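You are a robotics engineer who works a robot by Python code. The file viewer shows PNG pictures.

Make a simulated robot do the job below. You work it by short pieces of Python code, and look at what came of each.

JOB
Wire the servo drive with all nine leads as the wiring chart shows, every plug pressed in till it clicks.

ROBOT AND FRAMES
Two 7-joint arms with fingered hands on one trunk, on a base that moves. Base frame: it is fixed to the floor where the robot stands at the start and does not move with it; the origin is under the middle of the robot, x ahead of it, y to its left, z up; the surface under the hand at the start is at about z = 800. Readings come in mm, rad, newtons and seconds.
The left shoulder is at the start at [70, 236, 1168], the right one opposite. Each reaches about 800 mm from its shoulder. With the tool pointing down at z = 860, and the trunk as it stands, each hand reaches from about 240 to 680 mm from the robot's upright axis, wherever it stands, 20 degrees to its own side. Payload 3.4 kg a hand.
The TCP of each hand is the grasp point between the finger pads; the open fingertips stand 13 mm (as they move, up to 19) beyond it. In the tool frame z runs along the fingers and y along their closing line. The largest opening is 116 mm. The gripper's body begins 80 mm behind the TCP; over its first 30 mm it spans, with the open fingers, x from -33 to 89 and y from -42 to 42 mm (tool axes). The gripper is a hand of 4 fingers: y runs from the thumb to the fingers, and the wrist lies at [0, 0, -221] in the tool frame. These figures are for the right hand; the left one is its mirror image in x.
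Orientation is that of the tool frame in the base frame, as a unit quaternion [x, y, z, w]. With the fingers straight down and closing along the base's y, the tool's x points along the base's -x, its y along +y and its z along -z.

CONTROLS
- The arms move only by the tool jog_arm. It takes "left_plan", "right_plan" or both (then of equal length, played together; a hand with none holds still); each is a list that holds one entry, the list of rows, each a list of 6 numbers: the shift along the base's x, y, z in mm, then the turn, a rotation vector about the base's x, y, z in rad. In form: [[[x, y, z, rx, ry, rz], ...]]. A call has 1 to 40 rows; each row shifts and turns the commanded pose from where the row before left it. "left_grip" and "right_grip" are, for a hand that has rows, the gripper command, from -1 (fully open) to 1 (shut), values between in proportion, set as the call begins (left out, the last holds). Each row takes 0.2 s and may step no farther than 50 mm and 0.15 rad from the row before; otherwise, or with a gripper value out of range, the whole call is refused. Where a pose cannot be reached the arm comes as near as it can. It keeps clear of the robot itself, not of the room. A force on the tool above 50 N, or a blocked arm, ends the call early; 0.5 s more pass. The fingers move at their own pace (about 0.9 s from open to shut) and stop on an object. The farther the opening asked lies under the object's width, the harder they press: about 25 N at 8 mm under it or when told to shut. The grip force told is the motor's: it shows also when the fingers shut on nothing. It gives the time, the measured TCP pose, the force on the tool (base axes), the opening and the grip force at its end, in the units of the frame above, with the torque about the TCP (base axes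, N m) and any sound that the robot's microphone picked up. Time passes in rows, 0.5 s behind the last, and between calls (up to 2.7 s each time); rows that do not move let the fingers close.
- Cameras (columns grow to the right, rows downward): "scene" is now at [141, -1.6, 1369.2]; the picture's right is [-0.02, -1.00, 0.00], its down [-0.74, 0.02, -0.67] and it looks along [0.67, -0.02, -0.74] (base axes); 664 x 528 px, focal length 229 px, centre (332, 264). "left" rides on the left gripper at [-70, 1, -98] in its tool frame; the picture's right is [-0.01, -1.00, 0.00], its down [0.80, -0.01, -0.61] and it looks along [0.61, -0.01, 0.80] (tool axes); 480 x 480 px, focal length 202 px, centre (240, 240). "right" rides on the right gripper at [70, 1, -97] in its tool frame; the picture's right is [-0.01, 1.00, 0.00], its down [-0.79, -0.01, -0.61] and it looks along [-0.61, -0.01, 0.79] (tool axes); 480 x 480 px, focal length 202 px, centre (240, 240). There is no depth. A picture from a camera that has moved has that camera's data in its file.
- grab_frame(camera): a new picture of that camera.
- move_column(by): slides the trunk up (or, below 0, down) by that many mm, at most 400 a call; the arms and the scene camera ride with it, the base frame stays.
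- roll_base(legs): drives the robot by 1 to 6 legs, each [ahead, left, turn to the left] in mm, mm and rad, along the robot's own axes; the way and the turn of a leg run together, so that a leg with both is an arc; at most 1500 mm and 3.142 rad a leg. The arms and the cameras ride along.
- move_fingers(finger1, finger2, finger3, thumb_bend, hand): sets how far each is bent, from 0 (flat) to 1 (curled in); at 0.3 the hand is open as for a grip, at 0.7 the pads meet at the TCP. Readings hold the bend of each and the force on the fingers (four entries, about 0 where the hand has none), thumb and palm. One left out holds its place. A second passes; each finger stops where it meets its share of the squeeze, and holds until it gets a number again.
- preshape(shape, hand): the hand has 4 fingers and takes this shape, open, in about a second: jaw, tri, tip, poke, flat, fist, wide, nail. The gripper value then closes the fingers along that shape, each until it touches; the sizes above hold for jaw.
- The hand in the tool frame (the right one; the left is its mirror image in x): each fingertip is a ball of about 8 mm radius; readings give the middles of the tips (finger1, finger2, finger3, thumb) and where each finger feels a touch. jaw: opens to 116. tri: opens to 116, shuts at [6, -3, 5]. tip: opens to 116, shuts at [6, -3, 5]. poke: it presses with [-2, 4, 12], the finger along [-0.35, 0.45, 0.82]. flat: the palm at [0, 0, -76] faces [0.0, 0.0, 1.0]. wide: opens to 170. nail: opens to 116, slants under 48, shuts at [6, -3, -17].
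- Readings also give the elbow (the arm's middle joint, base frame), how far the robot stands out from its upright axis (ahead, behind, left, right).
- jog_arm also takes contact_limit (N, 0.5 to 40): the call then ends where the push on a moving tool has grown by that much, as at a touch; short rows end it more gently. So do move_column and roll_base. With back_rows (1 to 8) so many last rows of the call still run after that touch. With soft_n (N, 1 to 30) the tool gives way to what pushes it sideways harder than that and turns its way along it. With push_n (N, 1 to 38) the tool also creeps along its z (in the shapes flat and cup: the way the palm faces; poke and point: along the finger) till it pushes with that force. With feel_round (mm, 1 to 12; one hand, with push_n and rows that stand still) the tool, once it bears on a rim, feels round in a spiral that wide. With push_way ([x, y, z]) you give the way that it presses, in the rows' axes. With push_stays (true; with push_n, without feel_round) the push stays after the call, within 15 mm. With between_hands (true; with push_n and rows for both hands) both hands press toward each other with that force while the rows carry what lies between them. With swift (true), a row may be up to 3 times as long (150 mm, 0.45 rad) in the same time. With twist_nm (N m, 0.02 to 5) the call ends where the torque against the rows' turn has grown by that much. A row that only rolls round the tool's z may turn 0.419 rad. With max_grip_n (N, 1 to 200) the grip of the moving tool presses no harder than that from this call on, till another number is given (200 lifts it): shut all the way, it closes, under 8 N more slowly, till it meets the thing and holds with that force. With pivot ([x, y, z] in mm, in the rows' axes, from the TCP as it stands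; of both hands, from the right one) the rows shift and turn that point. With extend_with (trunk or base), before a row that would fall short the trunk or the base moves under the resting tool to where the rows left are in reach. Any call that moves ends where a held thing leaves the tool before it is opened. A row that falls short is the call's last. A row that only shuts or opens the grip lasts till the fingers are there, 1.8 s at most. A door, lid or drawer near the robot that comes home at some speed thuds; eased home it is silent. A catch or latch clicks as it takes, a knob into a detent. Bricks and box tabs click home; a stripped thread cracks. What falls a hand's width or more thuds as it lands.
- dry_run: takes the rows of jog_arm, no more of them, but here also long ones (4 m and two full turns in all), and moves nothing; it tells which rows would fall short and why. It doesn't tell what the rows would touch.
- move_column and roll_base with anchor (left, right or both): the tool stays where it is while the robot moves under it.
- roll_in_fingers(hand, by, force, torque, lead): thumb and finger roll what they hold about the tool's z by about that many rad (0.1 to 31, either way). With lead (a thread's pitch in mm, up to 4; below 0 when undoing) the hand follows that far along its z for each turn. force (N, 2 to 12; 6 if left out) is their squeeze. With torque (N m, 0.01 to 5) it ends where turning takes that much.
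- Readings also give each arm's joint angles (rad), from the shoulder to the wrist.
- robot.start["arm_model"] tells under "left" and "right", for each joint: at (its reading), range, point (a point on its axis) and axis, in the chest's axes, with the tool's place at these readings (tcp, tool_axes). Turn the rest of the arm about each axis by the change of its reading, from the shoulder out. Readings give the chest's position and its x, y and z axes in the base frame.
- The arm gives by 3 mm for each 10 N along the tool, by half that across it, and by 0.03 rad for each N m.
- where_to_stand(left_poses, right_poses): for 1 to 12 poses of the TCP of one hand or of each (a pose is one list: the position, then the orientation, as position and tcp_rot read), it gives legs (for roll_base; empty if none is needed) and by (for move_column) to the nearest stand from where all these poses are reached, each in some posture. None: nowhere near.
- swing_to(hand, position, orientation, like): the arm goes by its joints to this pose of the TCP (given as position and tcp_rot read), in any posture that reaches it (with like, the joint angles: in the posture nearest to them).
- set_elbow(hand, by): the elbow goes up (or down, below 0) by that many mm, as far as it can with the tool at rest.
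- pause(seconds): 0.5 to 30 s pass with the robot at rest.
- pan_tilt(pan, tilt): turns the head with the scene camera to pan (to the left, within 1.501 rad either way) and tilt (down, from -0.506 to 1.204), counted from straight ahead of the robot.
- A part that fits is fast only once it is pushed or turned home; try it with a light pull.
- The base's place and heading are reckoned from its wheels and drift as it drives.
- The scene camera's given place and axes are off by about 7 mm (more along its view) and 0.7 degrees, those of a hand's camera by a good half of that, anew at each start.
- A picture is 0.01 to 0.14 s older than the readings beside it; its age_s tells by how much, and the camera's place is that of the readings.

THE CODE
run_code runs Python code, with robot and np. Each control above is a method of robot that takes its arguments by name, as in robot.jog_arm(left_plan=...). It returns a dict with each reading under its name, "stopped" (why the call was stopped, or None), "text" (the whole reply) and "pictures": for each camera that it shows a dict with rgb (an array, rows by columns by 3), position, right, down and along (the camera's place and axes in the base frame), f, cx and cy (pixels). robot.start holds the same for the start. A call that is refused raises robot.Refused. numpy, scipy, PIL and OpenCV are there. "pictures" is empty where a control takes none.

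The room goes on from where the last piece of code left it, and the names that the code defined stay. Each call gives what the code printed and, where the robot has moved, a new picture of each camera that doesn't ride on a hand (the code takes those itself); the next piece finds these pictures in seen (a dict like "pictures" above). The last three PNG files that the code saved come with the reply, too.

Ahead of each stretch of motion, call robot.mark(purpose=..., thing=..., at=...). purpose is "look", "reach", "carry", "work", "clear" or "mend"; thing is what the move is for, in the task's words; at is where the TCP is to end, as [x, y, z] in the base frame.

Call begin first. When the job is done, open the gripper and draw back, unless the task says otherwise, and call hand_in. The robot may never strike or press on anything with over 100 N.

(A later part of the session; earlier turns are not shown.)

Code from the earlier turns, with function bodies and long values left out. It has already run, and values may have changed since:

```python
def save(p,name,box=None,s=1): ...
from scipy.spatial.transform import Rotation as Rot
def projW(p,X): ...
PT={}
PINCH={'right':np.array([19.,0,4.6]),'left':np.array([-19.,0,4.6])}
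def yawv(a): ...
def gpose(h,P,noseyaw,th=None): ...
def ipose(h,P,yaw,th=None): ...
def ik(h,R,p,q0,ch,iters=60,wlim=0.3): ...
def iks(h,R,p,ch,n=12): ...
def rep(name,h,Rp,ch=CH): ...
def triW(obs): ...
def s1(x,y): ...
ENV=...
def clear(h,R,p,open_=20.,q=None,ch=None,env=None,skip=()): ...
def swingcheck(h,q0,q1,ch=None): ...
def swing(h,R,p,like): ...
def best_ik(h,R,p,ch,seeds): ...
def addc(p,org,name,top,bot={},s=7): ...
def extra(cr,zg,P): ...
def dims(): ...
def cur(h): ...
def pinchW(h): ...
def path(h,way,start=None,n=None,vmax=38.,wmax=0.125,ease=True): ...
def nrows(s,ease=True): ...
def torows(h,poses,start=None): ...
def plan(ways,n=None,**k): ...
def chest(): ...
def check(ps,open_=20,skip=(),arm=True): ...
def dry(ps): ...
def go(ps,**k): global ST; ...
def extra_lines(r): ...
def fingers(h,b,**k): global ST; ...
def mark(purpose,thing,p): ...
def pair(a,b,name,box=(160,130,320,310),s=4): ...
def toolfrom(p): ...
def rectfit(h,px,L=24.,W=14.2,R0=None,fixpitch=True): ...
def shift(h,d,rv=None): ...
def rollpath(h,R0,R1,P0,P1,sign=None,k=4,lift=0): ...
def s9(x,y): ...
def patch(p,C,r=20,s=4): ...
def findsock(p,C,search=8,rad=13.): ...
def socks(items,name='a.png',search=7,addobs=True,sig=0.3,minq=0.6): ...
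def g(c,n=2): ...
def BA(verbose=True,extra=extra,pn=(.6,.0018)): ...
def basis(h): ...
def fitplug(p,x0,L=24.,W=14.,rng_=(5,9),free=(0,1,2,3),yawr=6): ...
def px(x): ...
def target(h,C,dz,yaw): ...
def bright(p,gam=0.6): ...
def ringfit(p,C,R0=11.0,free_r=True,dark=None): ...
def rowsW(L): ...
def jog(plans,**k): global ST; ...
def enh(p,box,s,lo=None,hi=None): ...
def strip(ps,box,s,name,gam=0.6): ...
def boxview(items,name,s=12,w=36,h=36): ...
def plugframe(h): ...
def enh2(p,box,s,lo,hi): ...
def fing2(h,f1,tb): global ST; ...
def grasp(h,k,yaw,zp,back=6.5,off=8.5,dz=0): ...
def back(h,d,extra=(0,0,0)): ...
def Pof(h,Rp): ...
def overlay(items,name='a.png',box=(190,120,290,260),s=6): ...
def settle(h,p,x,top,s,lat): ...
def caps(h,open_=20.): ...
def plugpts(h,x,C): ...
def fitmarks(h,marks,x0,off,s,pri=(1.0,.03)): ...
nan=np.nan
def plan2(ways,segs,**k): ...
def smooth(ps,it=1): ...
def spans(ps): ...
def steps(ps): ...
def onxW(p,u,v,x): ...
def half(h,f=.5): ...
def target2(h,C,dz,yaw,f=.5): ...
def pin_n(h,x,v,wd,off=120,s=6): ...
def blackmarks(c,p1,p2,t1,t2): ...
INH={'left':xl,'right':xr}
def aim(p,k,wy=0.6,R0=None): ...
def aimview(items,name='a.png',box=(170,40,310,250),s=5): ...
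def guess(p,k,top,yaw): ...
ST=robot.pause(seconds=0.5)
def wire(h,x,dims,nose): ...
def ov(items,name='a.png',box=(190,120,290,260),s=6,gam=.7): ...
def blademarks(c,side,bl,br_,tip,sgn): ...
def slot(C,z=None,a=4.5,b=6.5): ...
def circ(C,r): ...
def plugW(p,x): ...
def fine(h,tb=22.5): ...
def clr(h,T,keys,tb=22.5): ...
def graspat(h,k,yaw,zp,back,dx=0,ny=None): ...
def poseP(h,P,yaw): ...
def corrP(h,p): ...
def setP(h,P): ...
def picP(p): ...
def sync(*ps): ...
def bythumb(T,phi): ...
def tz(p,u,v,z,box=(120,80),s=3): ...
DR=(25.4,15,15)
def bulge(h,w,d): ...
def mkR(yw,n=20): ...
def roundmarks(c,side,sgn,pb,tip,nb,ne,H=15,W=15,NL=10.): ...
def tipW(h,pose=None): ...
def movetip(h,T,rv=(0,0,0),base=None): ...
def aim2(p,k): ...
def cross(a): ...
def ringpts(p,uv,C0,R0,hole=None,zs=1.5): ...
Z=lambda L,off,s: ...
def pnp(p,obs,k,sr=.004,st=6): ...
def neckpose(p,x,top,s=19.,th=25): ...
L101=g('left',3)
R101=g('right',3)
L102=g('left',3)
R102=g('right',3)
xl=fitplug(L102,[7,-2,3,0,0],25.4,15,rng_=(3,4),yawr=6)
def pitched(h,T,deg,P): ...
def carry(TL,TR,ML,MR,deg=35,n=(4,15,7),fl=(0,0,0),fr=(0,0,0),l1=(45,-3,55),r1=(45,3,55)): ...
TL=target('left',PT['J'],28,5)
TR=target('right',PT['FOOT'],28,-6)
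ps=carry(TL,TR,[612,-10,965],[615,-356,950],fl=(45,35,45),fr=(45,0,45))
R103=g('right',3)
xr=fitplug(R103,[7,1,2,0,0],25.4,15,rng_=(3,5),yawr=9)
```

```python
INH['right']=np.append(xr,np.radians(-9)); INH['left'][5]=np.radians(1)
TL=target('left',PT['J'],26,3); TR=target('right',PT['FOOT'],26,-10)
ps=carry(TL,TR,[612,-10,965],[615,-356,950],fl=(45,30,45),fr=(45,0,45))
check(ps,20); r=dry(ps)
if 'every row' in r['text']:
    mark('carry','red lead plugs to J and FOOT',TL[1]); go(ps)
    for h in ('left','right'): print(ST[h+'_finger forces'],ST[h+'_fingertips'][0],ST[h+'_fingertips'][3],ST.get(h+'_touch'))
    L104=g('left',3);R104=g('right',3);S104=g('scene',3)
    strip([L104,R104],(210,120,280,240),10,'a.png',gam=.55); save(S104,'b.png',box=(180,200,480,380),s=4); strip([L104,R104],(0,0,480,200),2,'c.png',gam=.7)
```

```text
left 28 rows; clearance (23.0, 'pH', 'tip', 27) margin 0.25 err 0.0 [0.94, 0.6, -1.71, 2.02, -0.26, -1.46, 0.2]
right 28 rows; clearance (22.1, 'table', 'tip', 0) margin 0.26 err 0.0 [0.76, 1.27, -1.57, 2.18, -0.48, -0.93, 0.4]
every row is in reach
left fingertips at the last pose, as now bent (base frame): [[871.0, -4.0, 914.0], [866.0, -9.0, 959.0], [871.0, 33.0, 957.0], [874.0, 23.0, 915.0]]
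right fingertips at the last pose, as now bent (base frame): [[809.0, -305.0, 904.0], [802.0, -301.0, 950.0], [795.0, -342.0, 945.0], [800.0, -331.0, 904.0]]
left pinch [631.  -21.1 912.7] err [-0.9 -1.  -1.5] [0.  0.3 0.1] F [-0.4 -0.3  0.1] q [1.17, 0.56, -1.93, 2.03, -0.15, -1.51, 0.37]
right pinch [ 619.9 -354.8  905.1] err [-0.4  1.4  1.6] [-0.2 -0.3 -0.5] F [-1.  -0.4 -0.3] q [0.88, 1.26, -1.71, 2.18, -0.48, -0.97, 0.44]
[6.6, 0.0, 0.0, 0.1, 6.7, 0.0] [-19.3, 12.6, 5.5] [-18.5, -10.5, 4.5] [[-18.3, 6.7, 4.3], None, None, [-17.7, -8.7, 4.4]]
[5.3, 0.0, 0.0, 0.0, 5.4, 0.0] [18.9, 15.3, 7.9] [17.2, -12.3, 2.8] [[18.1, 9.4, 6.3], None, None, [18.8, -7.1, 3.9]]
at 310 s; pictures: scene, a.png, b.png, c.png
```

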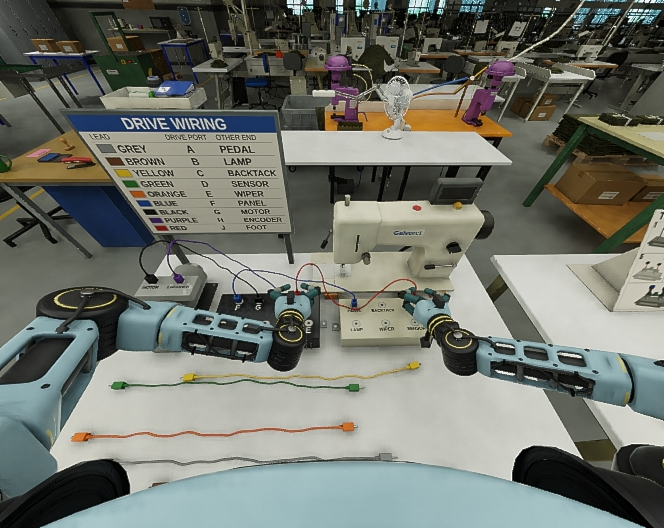

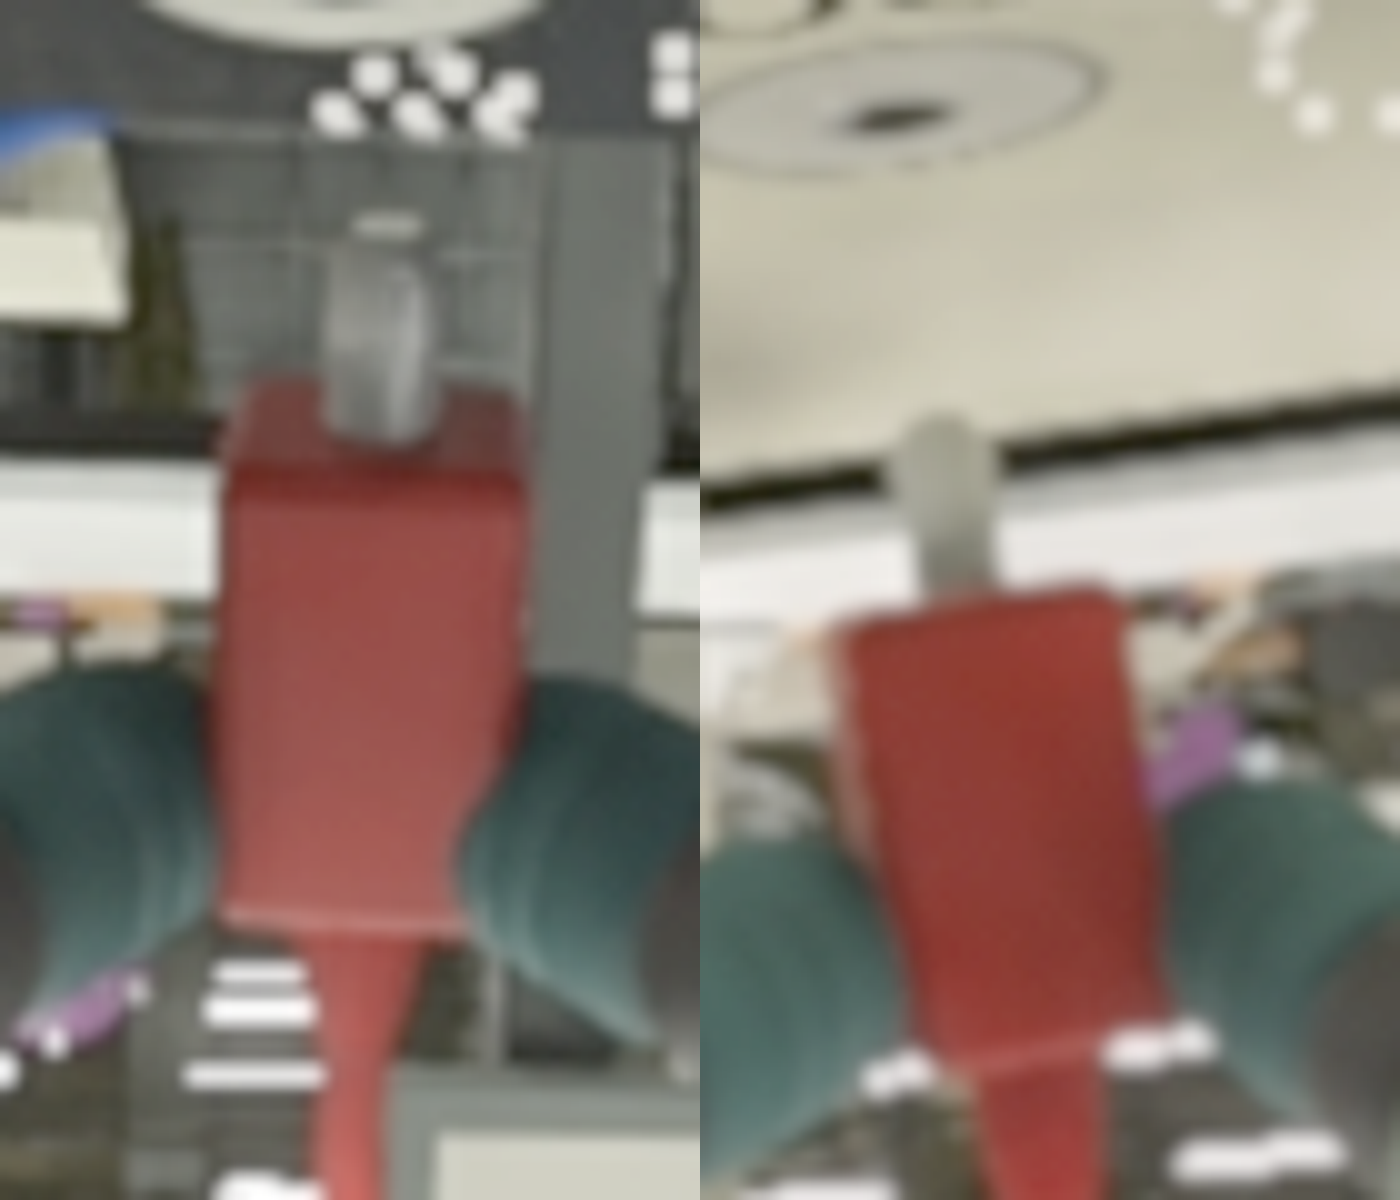

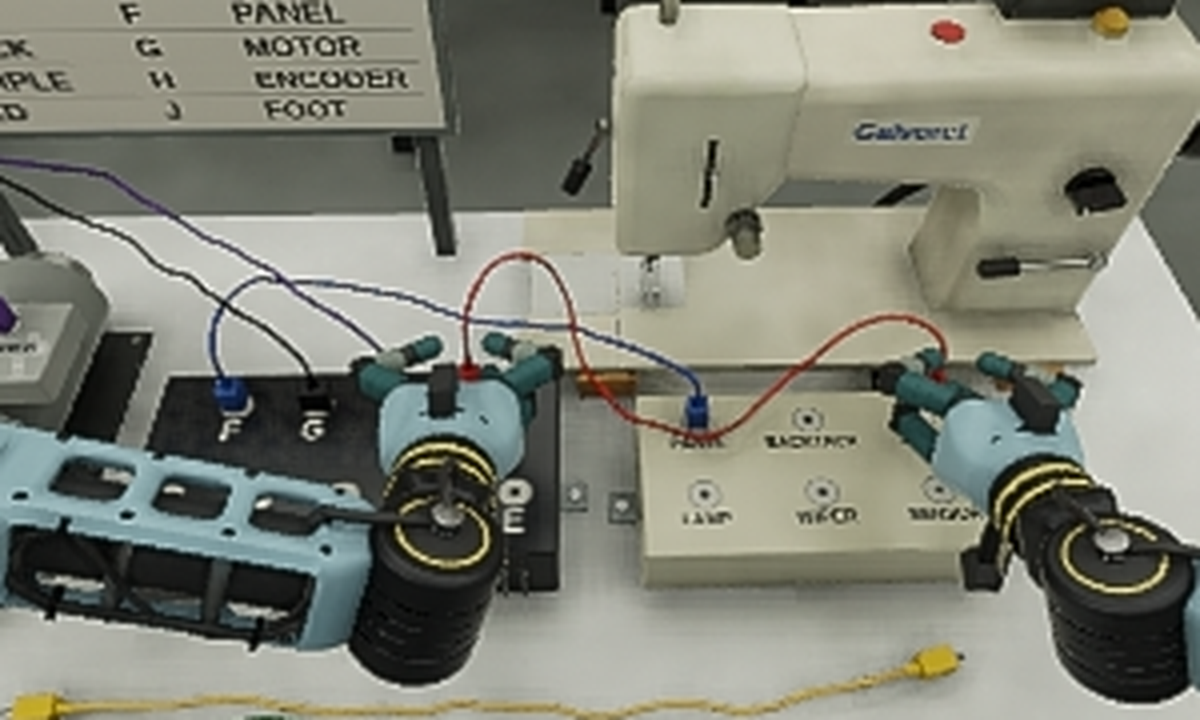

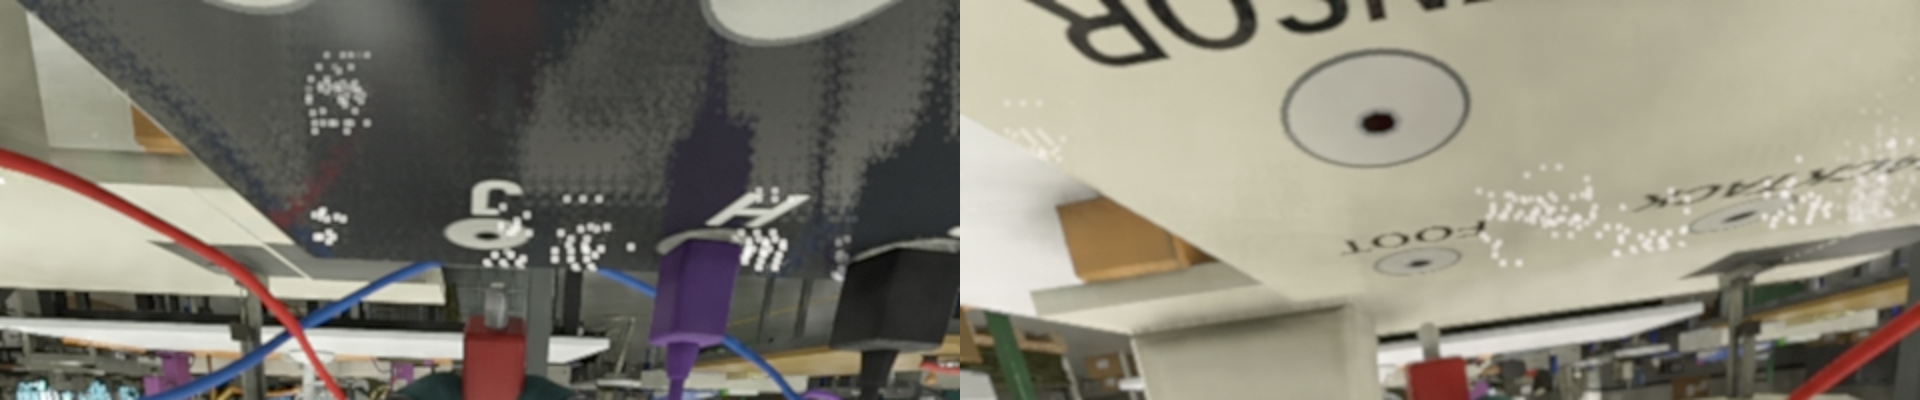

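```python
mk=[((12.7,-7.5,0),(221,476)),((12.7,7.5,0),(531,483)),((-12.7,-7.5,0),(220,925)),((-12.7,3,0),(nan,935)),((12.7,-7.5,-15),(243,378)),((12.7,7.5,-15),(518,384)),((12.7,0,-7.5),(380,428)),((20.2,0,-7.5),(381,272)),((-14.5,0,-7.5),(358,nan))]
xl=fitmarks('left',mk,np.array([6,0,3,.03,-.5,0]),np.array([210,120]),10,pri=(3,.5))
xr=fitmarks('right',roundmarks([(143,620),(420,580),(478,1036),(215,1078)],138,-1,258,(238,412),342,nan),np.array([6,0,3,-.12,0,-.15]),np.array([210,120]),10,pri=(2,.08))
INH['left']=xl;INH['right']=xr
CJ=pnp(L104,{'J':(243.3,118.3),'H':(350,121)},'J',st=3)
aL=aim2(L104,'J');aR=aim2(R104,'FOOT')
CF=pnp(R104,{'SENSOR':(209.3,61.2),'BACKTACK':(390,108.8),'FOOT':(229.6,131.7)},'FOOT')
ov([(L104,xl,DR,10,cross(aL)),(R104,xr,DR,10,cross(aR))],box=(190,100,290,250),s=6)
B=basis('left'); Rr=Rot.from_rotvec([0,0,xl[3]]).as_matrix()@Rot.from_rotvec([0,xl[4],0]).as_matrix()@Rot.from_rotvec([xl[5],0,0]).as_matrix()
for t in (ST['left_fingertips'][0],ST['left_fingertips'][3]): print('ball in plug frame',Rr.T@(B.T@(np.array(t)-PINCH['left'])-xl[:3]))
```

```text
left [s 3.9 lat 0.8 top 6.4 yaw 1.3 pitch -27.0] roll 2.0 res 0.32000000000000006
right [s 5.6 lat 0.9 top 2.6 yaw -7.9 pitch -4.7] roll -9.1 res 1.16
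left shift [ 2.2 -2.6  0.7] [-0.2 -0.   0. ] sd [1.  0.6 0.7] res [ 0.  -1.2  0.1  1.1] -> J [639.4 -23.1 870. ] offset [ 18.2  -2.1 -16.7]
left J ring [641.5 -22.5 869.3] r 11.46 by size [635.8 -22.7 871.3] map [637.2 -20.3 869.3] 
   tip [621.2 -21.  886.8] lean [-26.   -1.3] pinch [631.3 -21.4 914.3] cam [516.4 -28.2 912.9]
right FOOT ring [ 625.  -358.3  859. ] r 11.11 by size [ 626.1 -358.4  858.7] map [ 624.8 -356.5  859. ] 
   tip [ 622.9 -357.7  874.9] lean [-4.5 -1.4] pinch [ 619.8 -357.3  903.5] cam [ 504.7 -353.2  893.7]
right shift [ 1.1 -1.9 -0.2] [ 0.  -0.   0.1] sd [0.6 0.4 0.5] res [ 0.5  0.1  0.1 -0.1 -0.7  0. ] -> FOOT [ 626.  -358.3  858.9] offset [  3.1  -0.6 -16. ]
ball in plug frame [ -6.4 -13.5  -4.3]
ball in plug frame [-6.7  9.6 -4.3]
at 310 s; pictures: a.png
```

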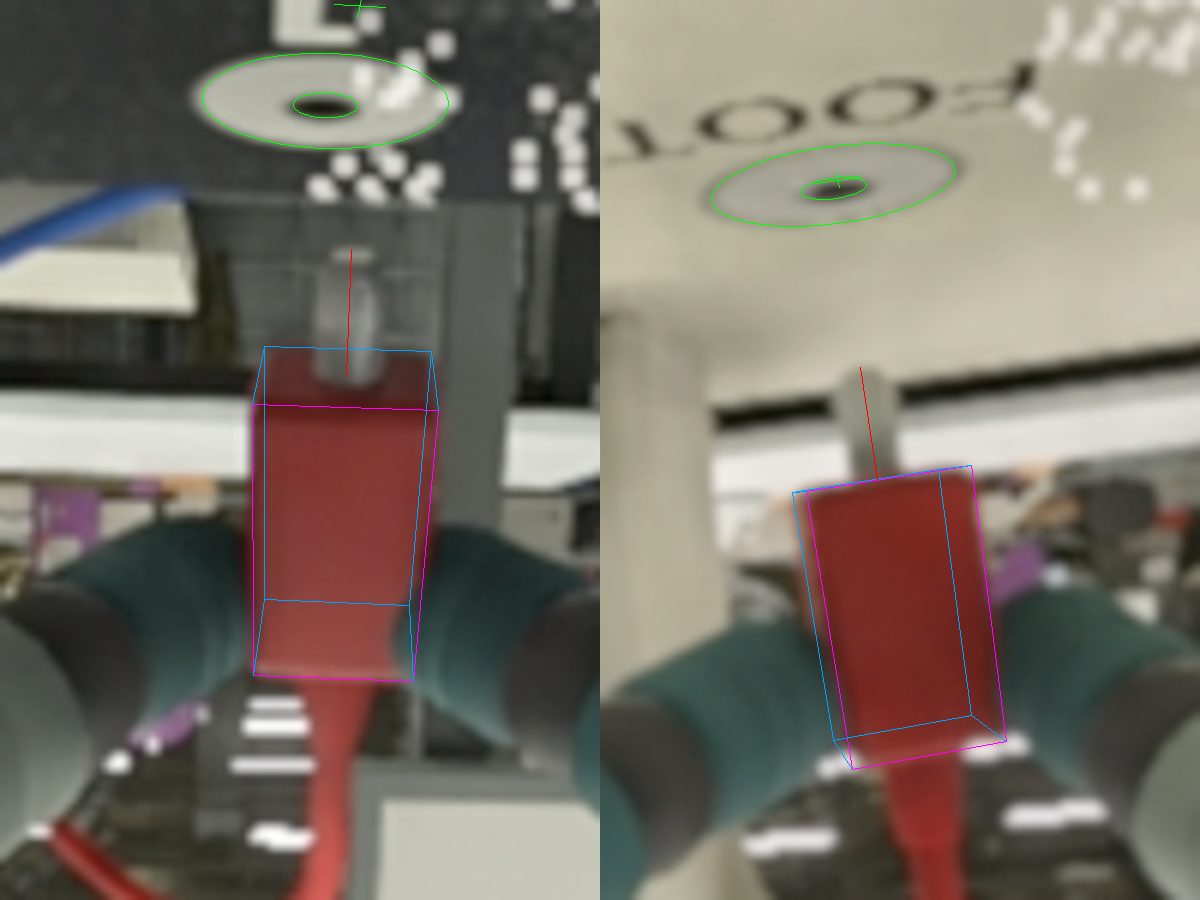

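```python
ps=plan({'left':[shift('left',[17.0,-2.1,-13.3])],'right':[movetip('right',tipW('right')+[2.5,-.6,-13],(1.3,-.5,0))]},n=4); check(ps); go(ps)
L105=g('left',3);R105=g('right',3)
strip([L105,R105],(205,115,280,200),9,'b.png'); strip([L105,R105],(0,0,480,200),2,'c.png',gam=.7)
for p,ks in ((L105,'DEJ'),(R105,('SENSOR','BACKTACK','FOOT'))): print({k:projW(p,PT[k]+([2.2,-2.6,.7] if p is L105 else [1.1,-1.9,-.2])).round(1).tolist() for k in ks})
```

```text
left 4 rows; clearance (10.7, 'drive', 'cam', 3) margin 0.51 err 0.0 [0.94, 0.58, -1.71, 1.93, -0.26, -1.4, 0.22]
right 4 rows; clearance (15.1, 'mach', 'cam', 3) margin 0.34 err 0.0 [0.74, 1.23, -1.58, 2.13, -0.54, -0.94, 0.46]
left pinch [647.3 -22.9 901.3] err [-0.6  0.3  1.9] [-0.  0. -0.] F [-0.2 -0.1  0.7] q [1.15, 0.53, -1.92, 1.94, -0.15, -1.45, 0.37]
right pinch [ 624.3 -357.5  891. ] err [ 2.2 -1.4 -1.1] [0.1 0.2 0. ] F [-0.2 -1.  -0.4] q [0.86, 1.24, -1.71, 2.13, -0.53, -0.95, 0.5]
{'D': [538.7, -45.3], 'E': [44.0, -82.2], 'J': [250.6, 131.9]}
{'SENSOR': [212.6, 111.1], 'BACKTACK': [392.3, 128.5], 'FOOT': [230.3, 155.0]}
at 311 s; pictures: scene, b.png, c.png
```

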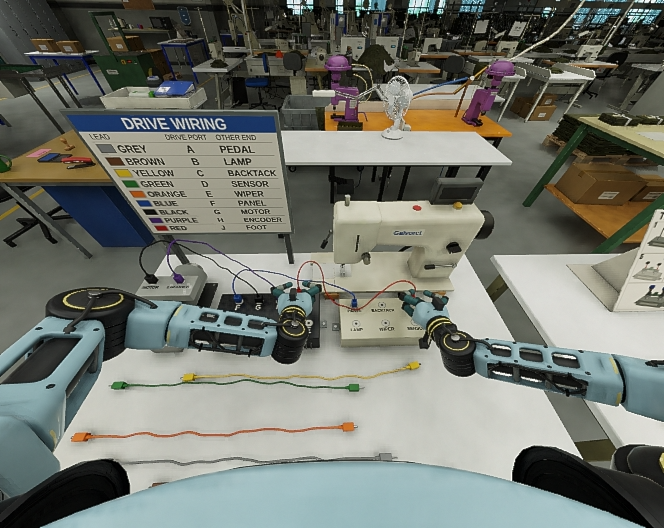

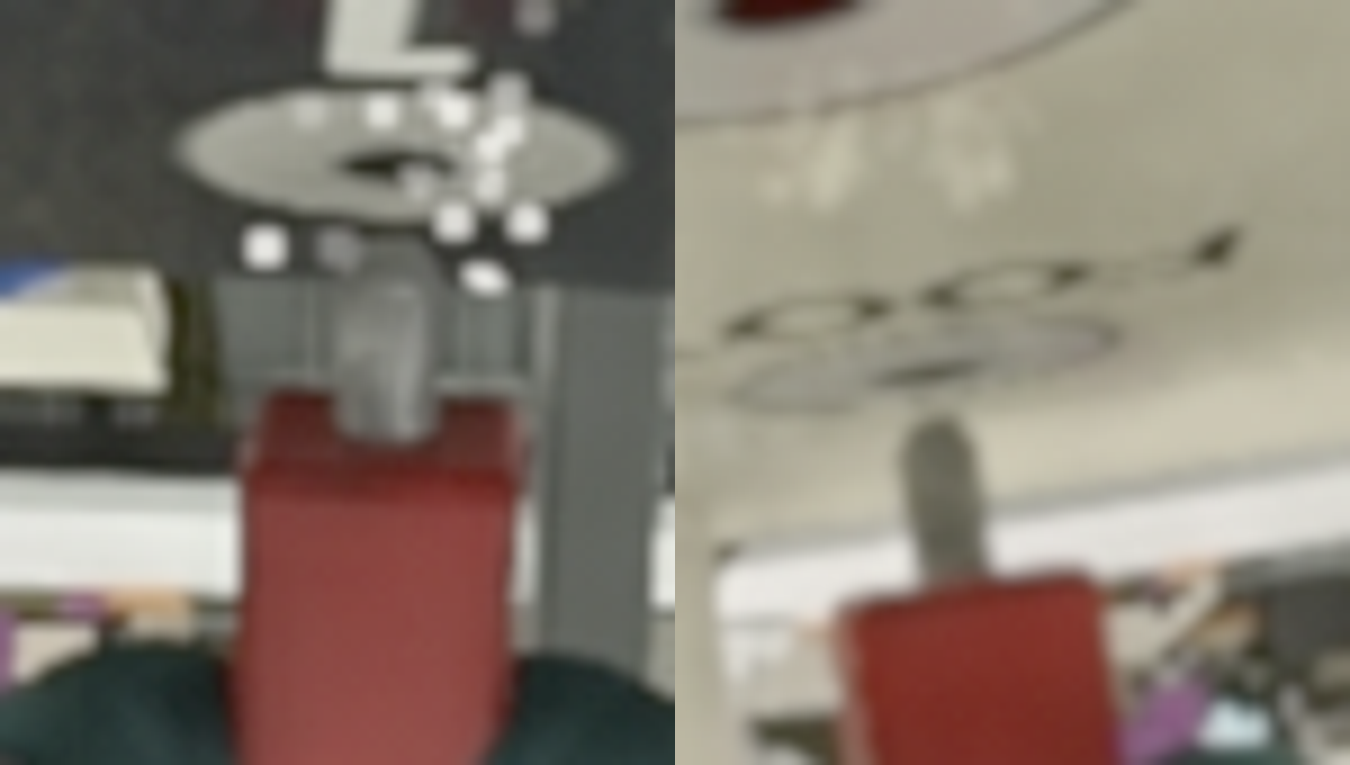

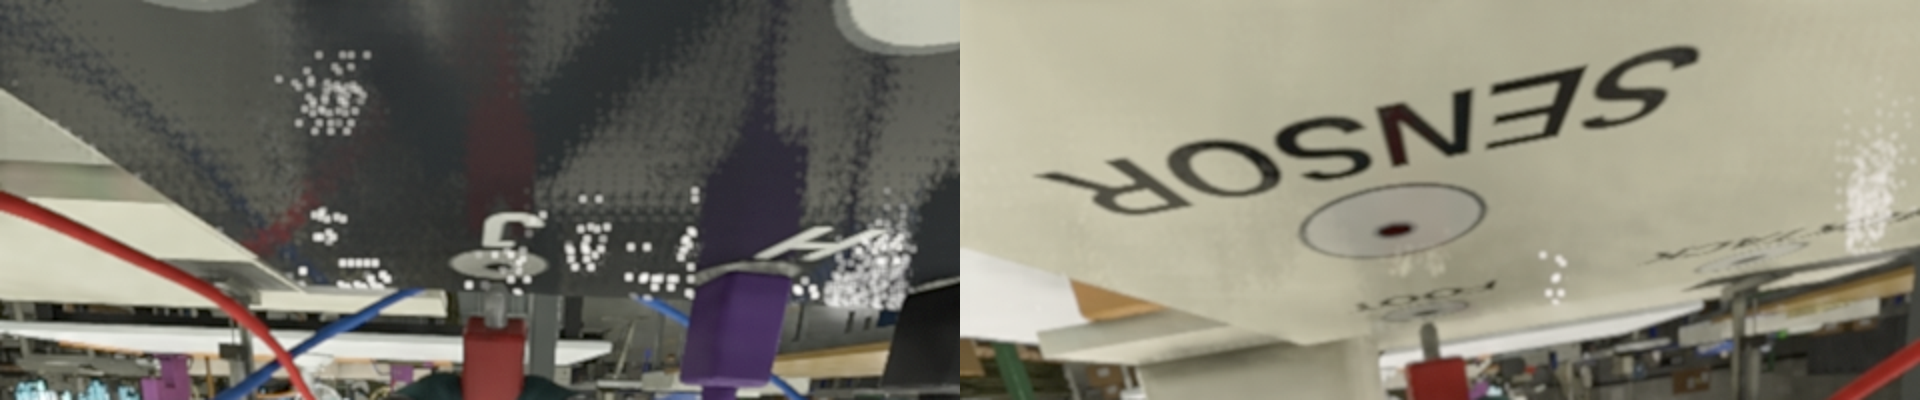

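```python
mark('work','red lead plugs into J and FOOT',shift('left',[0,0,-8])[1])
jog({'left':[[0,.4,-2],[0,0,-2],[0,0,-1.5],[0,0,-1.5],[0,0,-1.5]],'right':[[0,0,-2],[0,0,-2],[0,0,-1.5],[0,0,-1.5],[0,0,-1.5]]},contact_limit=2.5)
L106=g('left',3);R106=g('right',3)
strip([L106,R106],(205,115,280,235),7,'b.png')
```

```text
left pinch [647.1 -22.4 896.6] F [-0.1 -0.4  0.2] mean [0. 0. 0.] M [-0.02, -0.0, 0.0] fing 6.8 6.9
right pinch [ 624.  -355.   886.1] F [ 0.4  0.2 -0.6] mean [0. 0. 0.] M [0.01, 0.0, 0.03] fing 5.4 5.3
  > stopped in row 5 (right hand): the force on the tool changed by as much as was asked; the commanded pose now lies on the row's line, as far along as the tool got
at 313 s; pictures: scene, b.png
```

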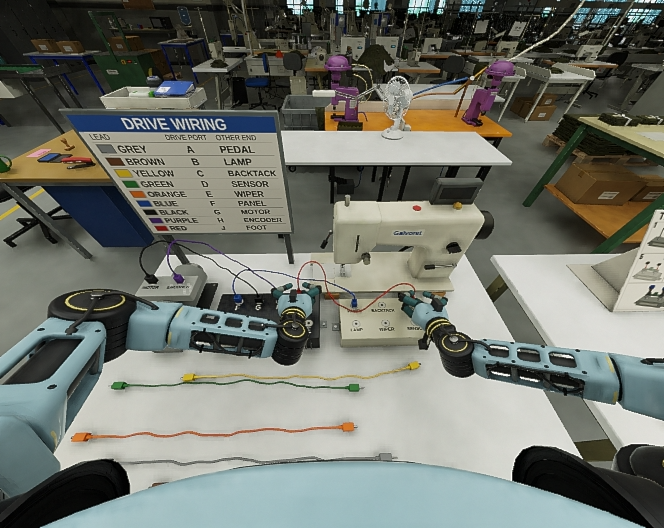

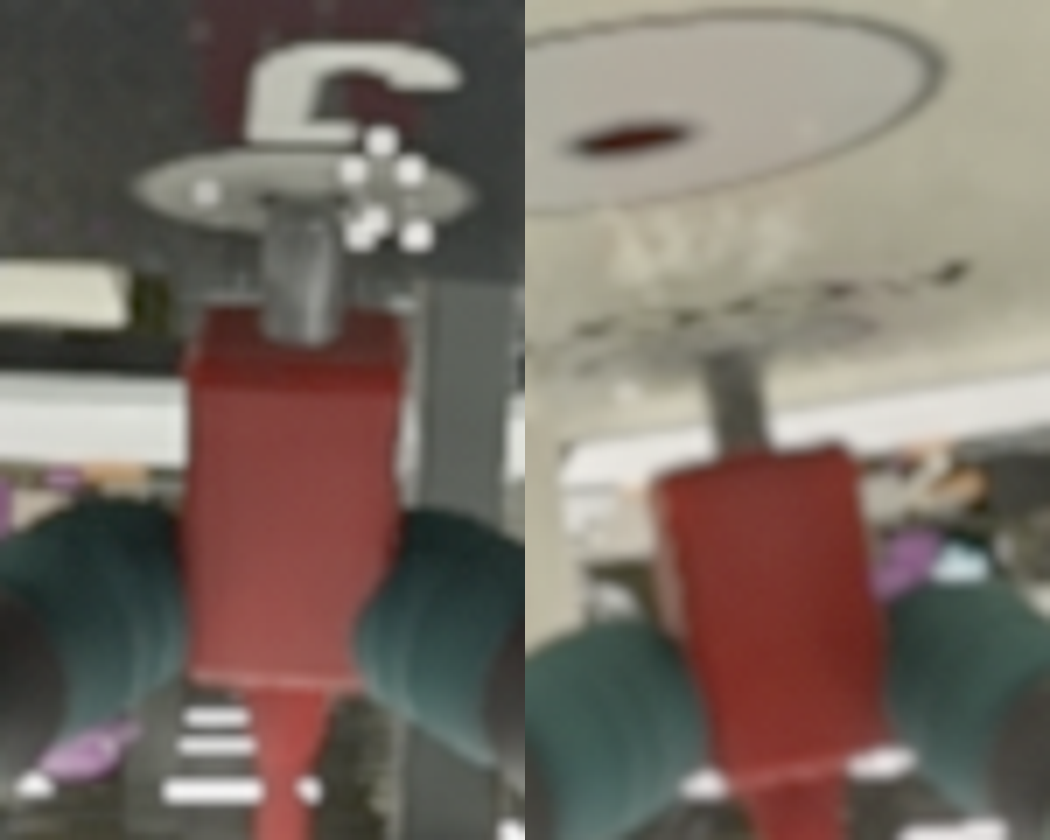

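```python
jog({'left':[[0,0,-1],[0,0,-.8],[0,0,0],[-1.5,0,0],[-2,0,.3],[-2,0,.3],[-2,0,0],[-2,0,0],[-2,0,0],[-1,0,0],[0,0,0],[0,0,0]]},push_n=2,push_way=[0,0,-1])
L107=g('left',3)
strip([L107],(205,115,280,235),7,'b.png'); print(ST['left_fingertips'])
```

```text
left pinch [635.  -23.9 895.5] F [1.6 0.6 1.6] mean [1.1 0.2 2.3] M [-0.03, -0.04, 0.0] fing 6.9 7.4
[[-19.3, 12.6, 5.5], [18.3, 21.2, -17.3], [19.2, -21.0, -17.2], [-18.1, -11.3, 4.7]]
at 315 s; pictures: scene, b.png
```

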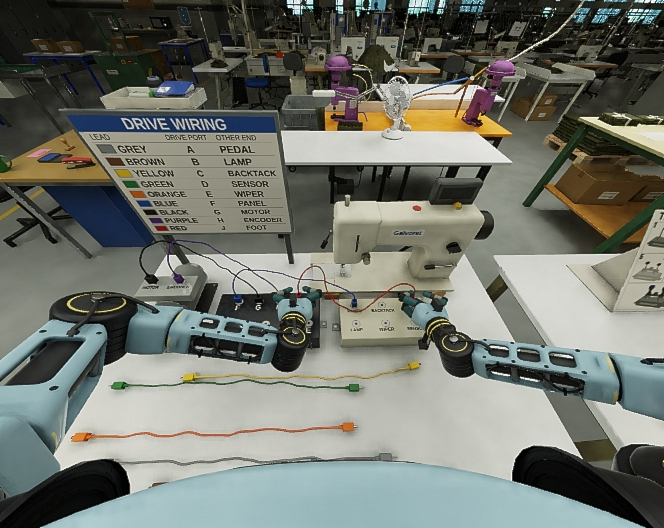

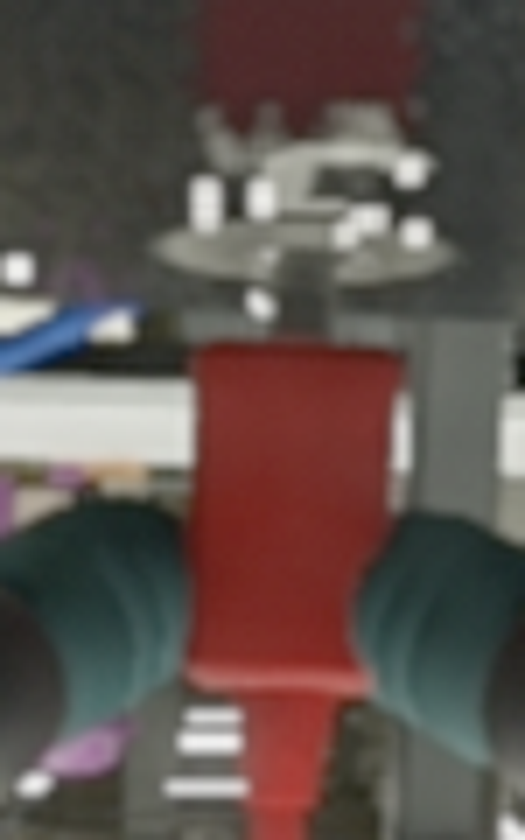

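```python
jog({'left':[[.5,0,0]]+[[0,0,0]]*4,'right':[[0,0,0]]*5},push_n=4.2,push_way=[0,0,-1])
L108=g('left',3);R108=g('right',3)
fingers('right',0.62)
R109=g('right',3)
strip([L108,R108,R109],(200,115,285,265),6,'b.png')
```

```text
left pinch [635.1 -24.  895.5] F [0.7 1.  3.9] mean [ 0.7 -0.4  3.1] M [0.01, -0.01, -0.01] fing 7.4 7.3
right pinch [ 624.  -357.5  884.7] F [ 0.3 -0.   4.2] mean [ 0.2 -0.4  2.8] M [-0.02, 0.01, 0.02] fing 5.5 5.5
right bend [0.61, 0.66, 0.66, 0.61] forces [0.1, 0.1, 0.0, 0.0, 0.0, 0.1] tips [18.7, 19.8, 6.4] [17.6, -19.7, 4.0] open 25.1 grip 0.0
at 317 s; pictures: scene, b.png
```

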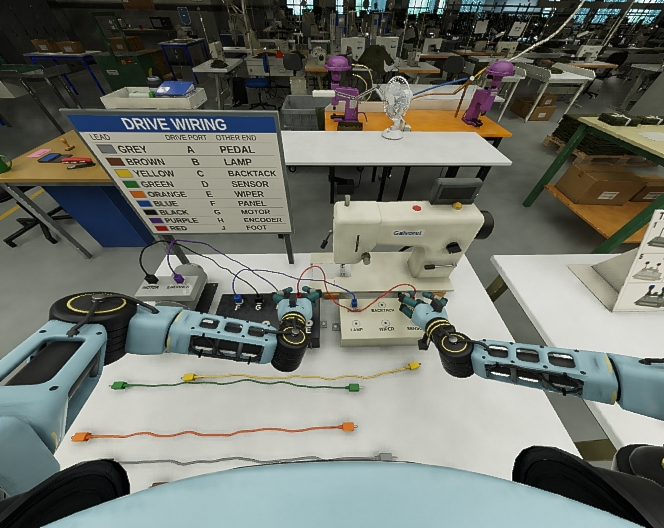

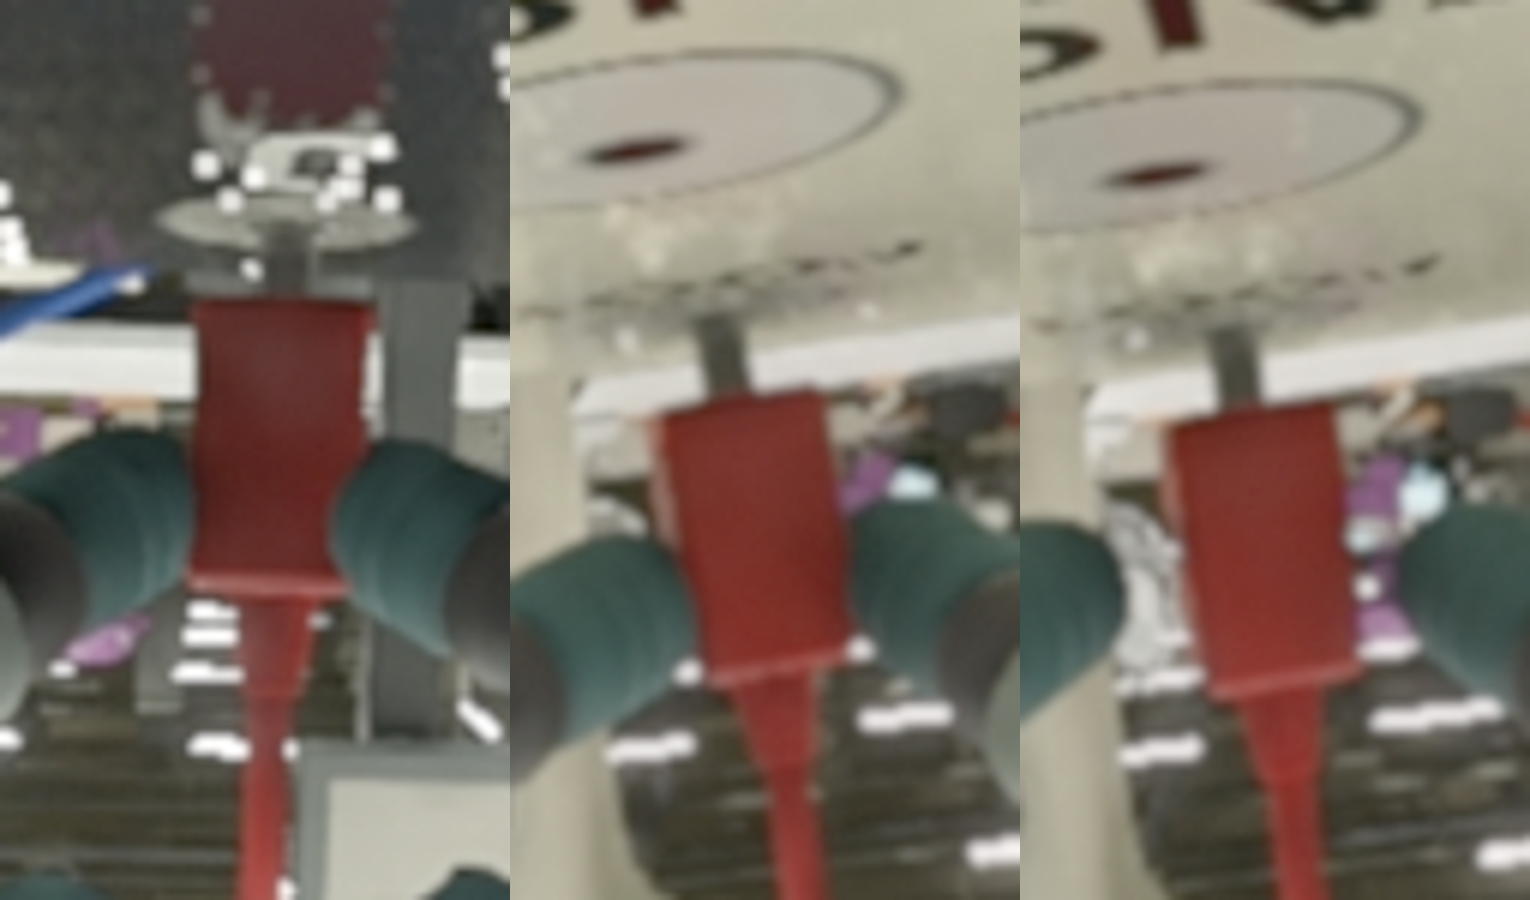

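```python
def level(h,d,th=27):
    R,p=cur(h); yw=np.degrees(np.arctan2(R[1,2],R[0,2])); P=pinchW(h)+d[0]*yawv(yw)+d[1]*yawv(yw+90)+[0,0,d[2]]
    return ipose(h,P,yw,np.radians(th))
mark('work','red lead plugs: press home',shift('left',[3,0,21])[1])
fingers('left',0.61)
L109=g('left',2)
tl=level('left',[3.2,-.5,21]); tr=level('right',[4.2,0,21.5])
ps=plan({'left':[shift('left',[1,0,10]),tl],'right':[shift('right',[1,0,10]),tr]},n=4); go(ps)
L110=g('left',3);R110=g('right',3)
strip([L109,L110,R110],(190,80,295,270),5,'b.png')
```

```text
left bend [0.61, 0.66, 0.66, 0.61] forces [0.0, 0.0, 0.0, 0.1, 0.0, 0.1] tips [-18.7, 21.1, 4.9] [-18.6, -21.6, 5.2] open 27.0 grip 0.1
left pinch [637.9 -23.7 915.3] err [-1.1 -0.6  0.4] [-0.1 -0.3 -0.4] F [-0.8  0.6  0.2] q [1.17, 0.55, -1.9, 2.01, -0.1, -1.48, 0.3]
right pinch [ 628.4 -357.6  904.6] err [ 1.1 -0.1 -0.8] [ 0.  -0.1 -0.1] F [ 0.4  0.3 -0.4] q [0.96, 1.26, -1.75, 2.17, -0.39, -0.93, 0.27]
at 320 s; pictures: scene, b.png
```

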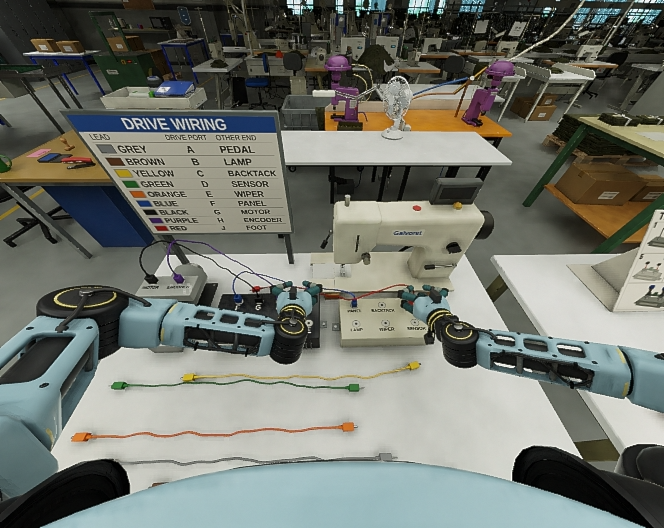

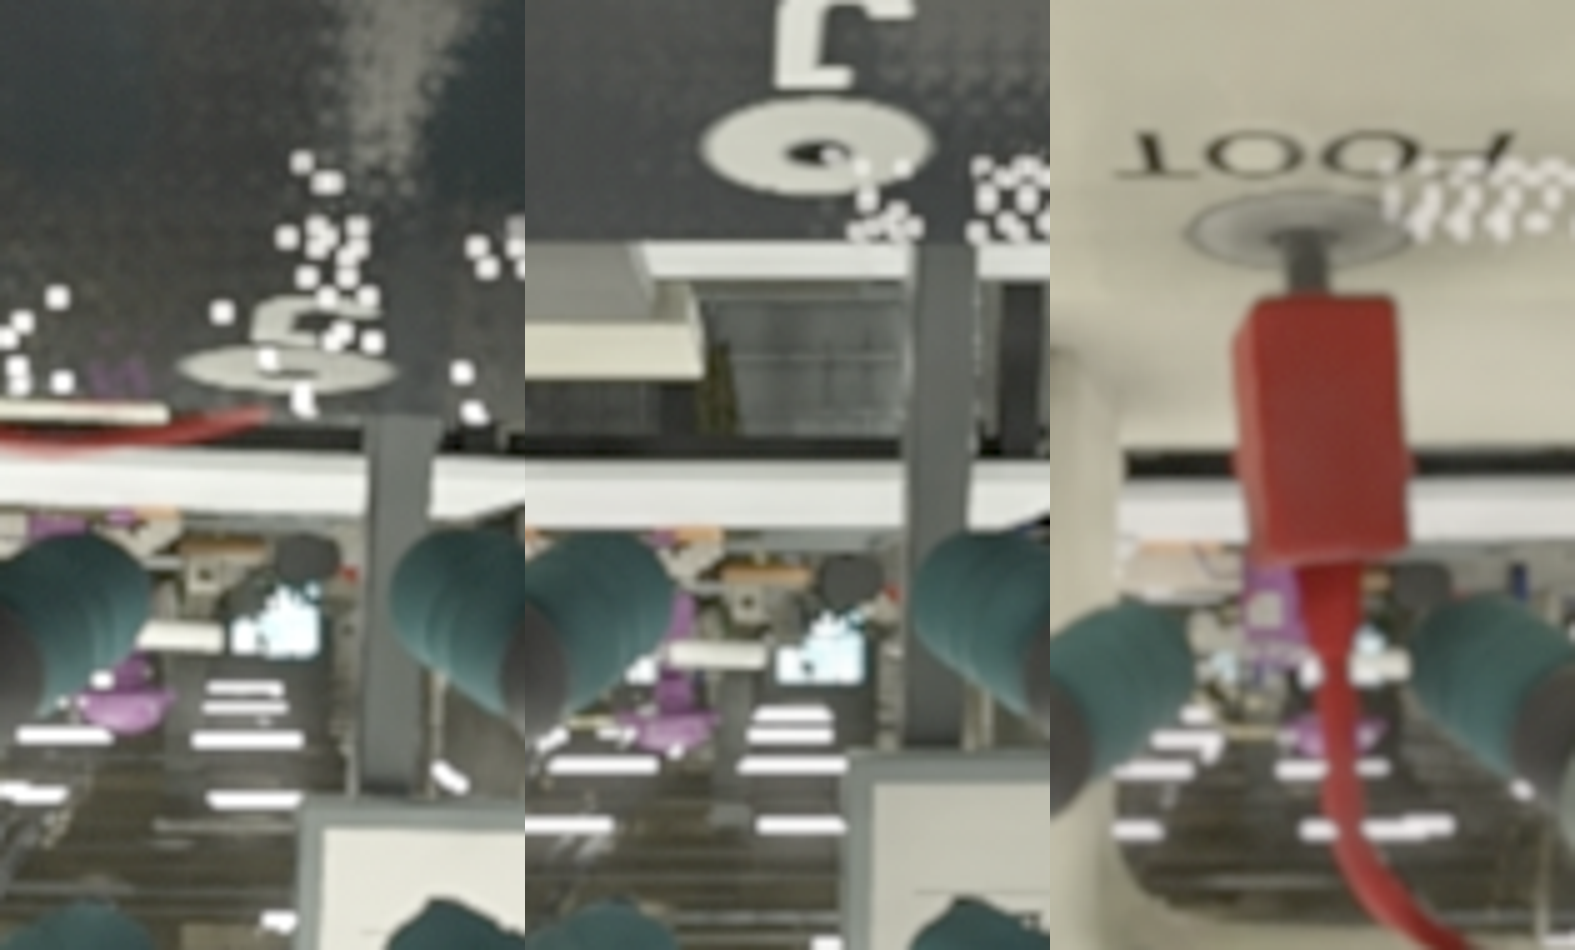

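```python
fingers('right',0.688)
jog({'right':[[-1,1,-3],[0,0,-3]]+[[0,0,-2]]*6},contact_limit=24)
R111=g('right',3); L111=g('left',3); S111=g('scene',4)
strip([R111],(190,80,295,270),4,'b.png'); save(S111,'a.png',box=(180,220,440,340),s=6); save(bright(L111,.7),'c.png',s=2)
```

```text
right bend [0.68, 0.66, 0.66, 0.68] forces [0.2, 0.1, 0.0, 0.0, 0.0, 0.0] tips [18.8, 10.8, 4.4] [18.2, -11.0, 5.1] open 6.8 grip 0.1
right pinch [ 628.3 -357.4  890.6] F [ 2.  -3.  11.3] mean [0. 0. 0.] M [-0.15, 0.03, 0.05] fing 2.3 12.1
  > heard: snap
at 323 s; pictures: scene, b.png, a.png, c.png
```

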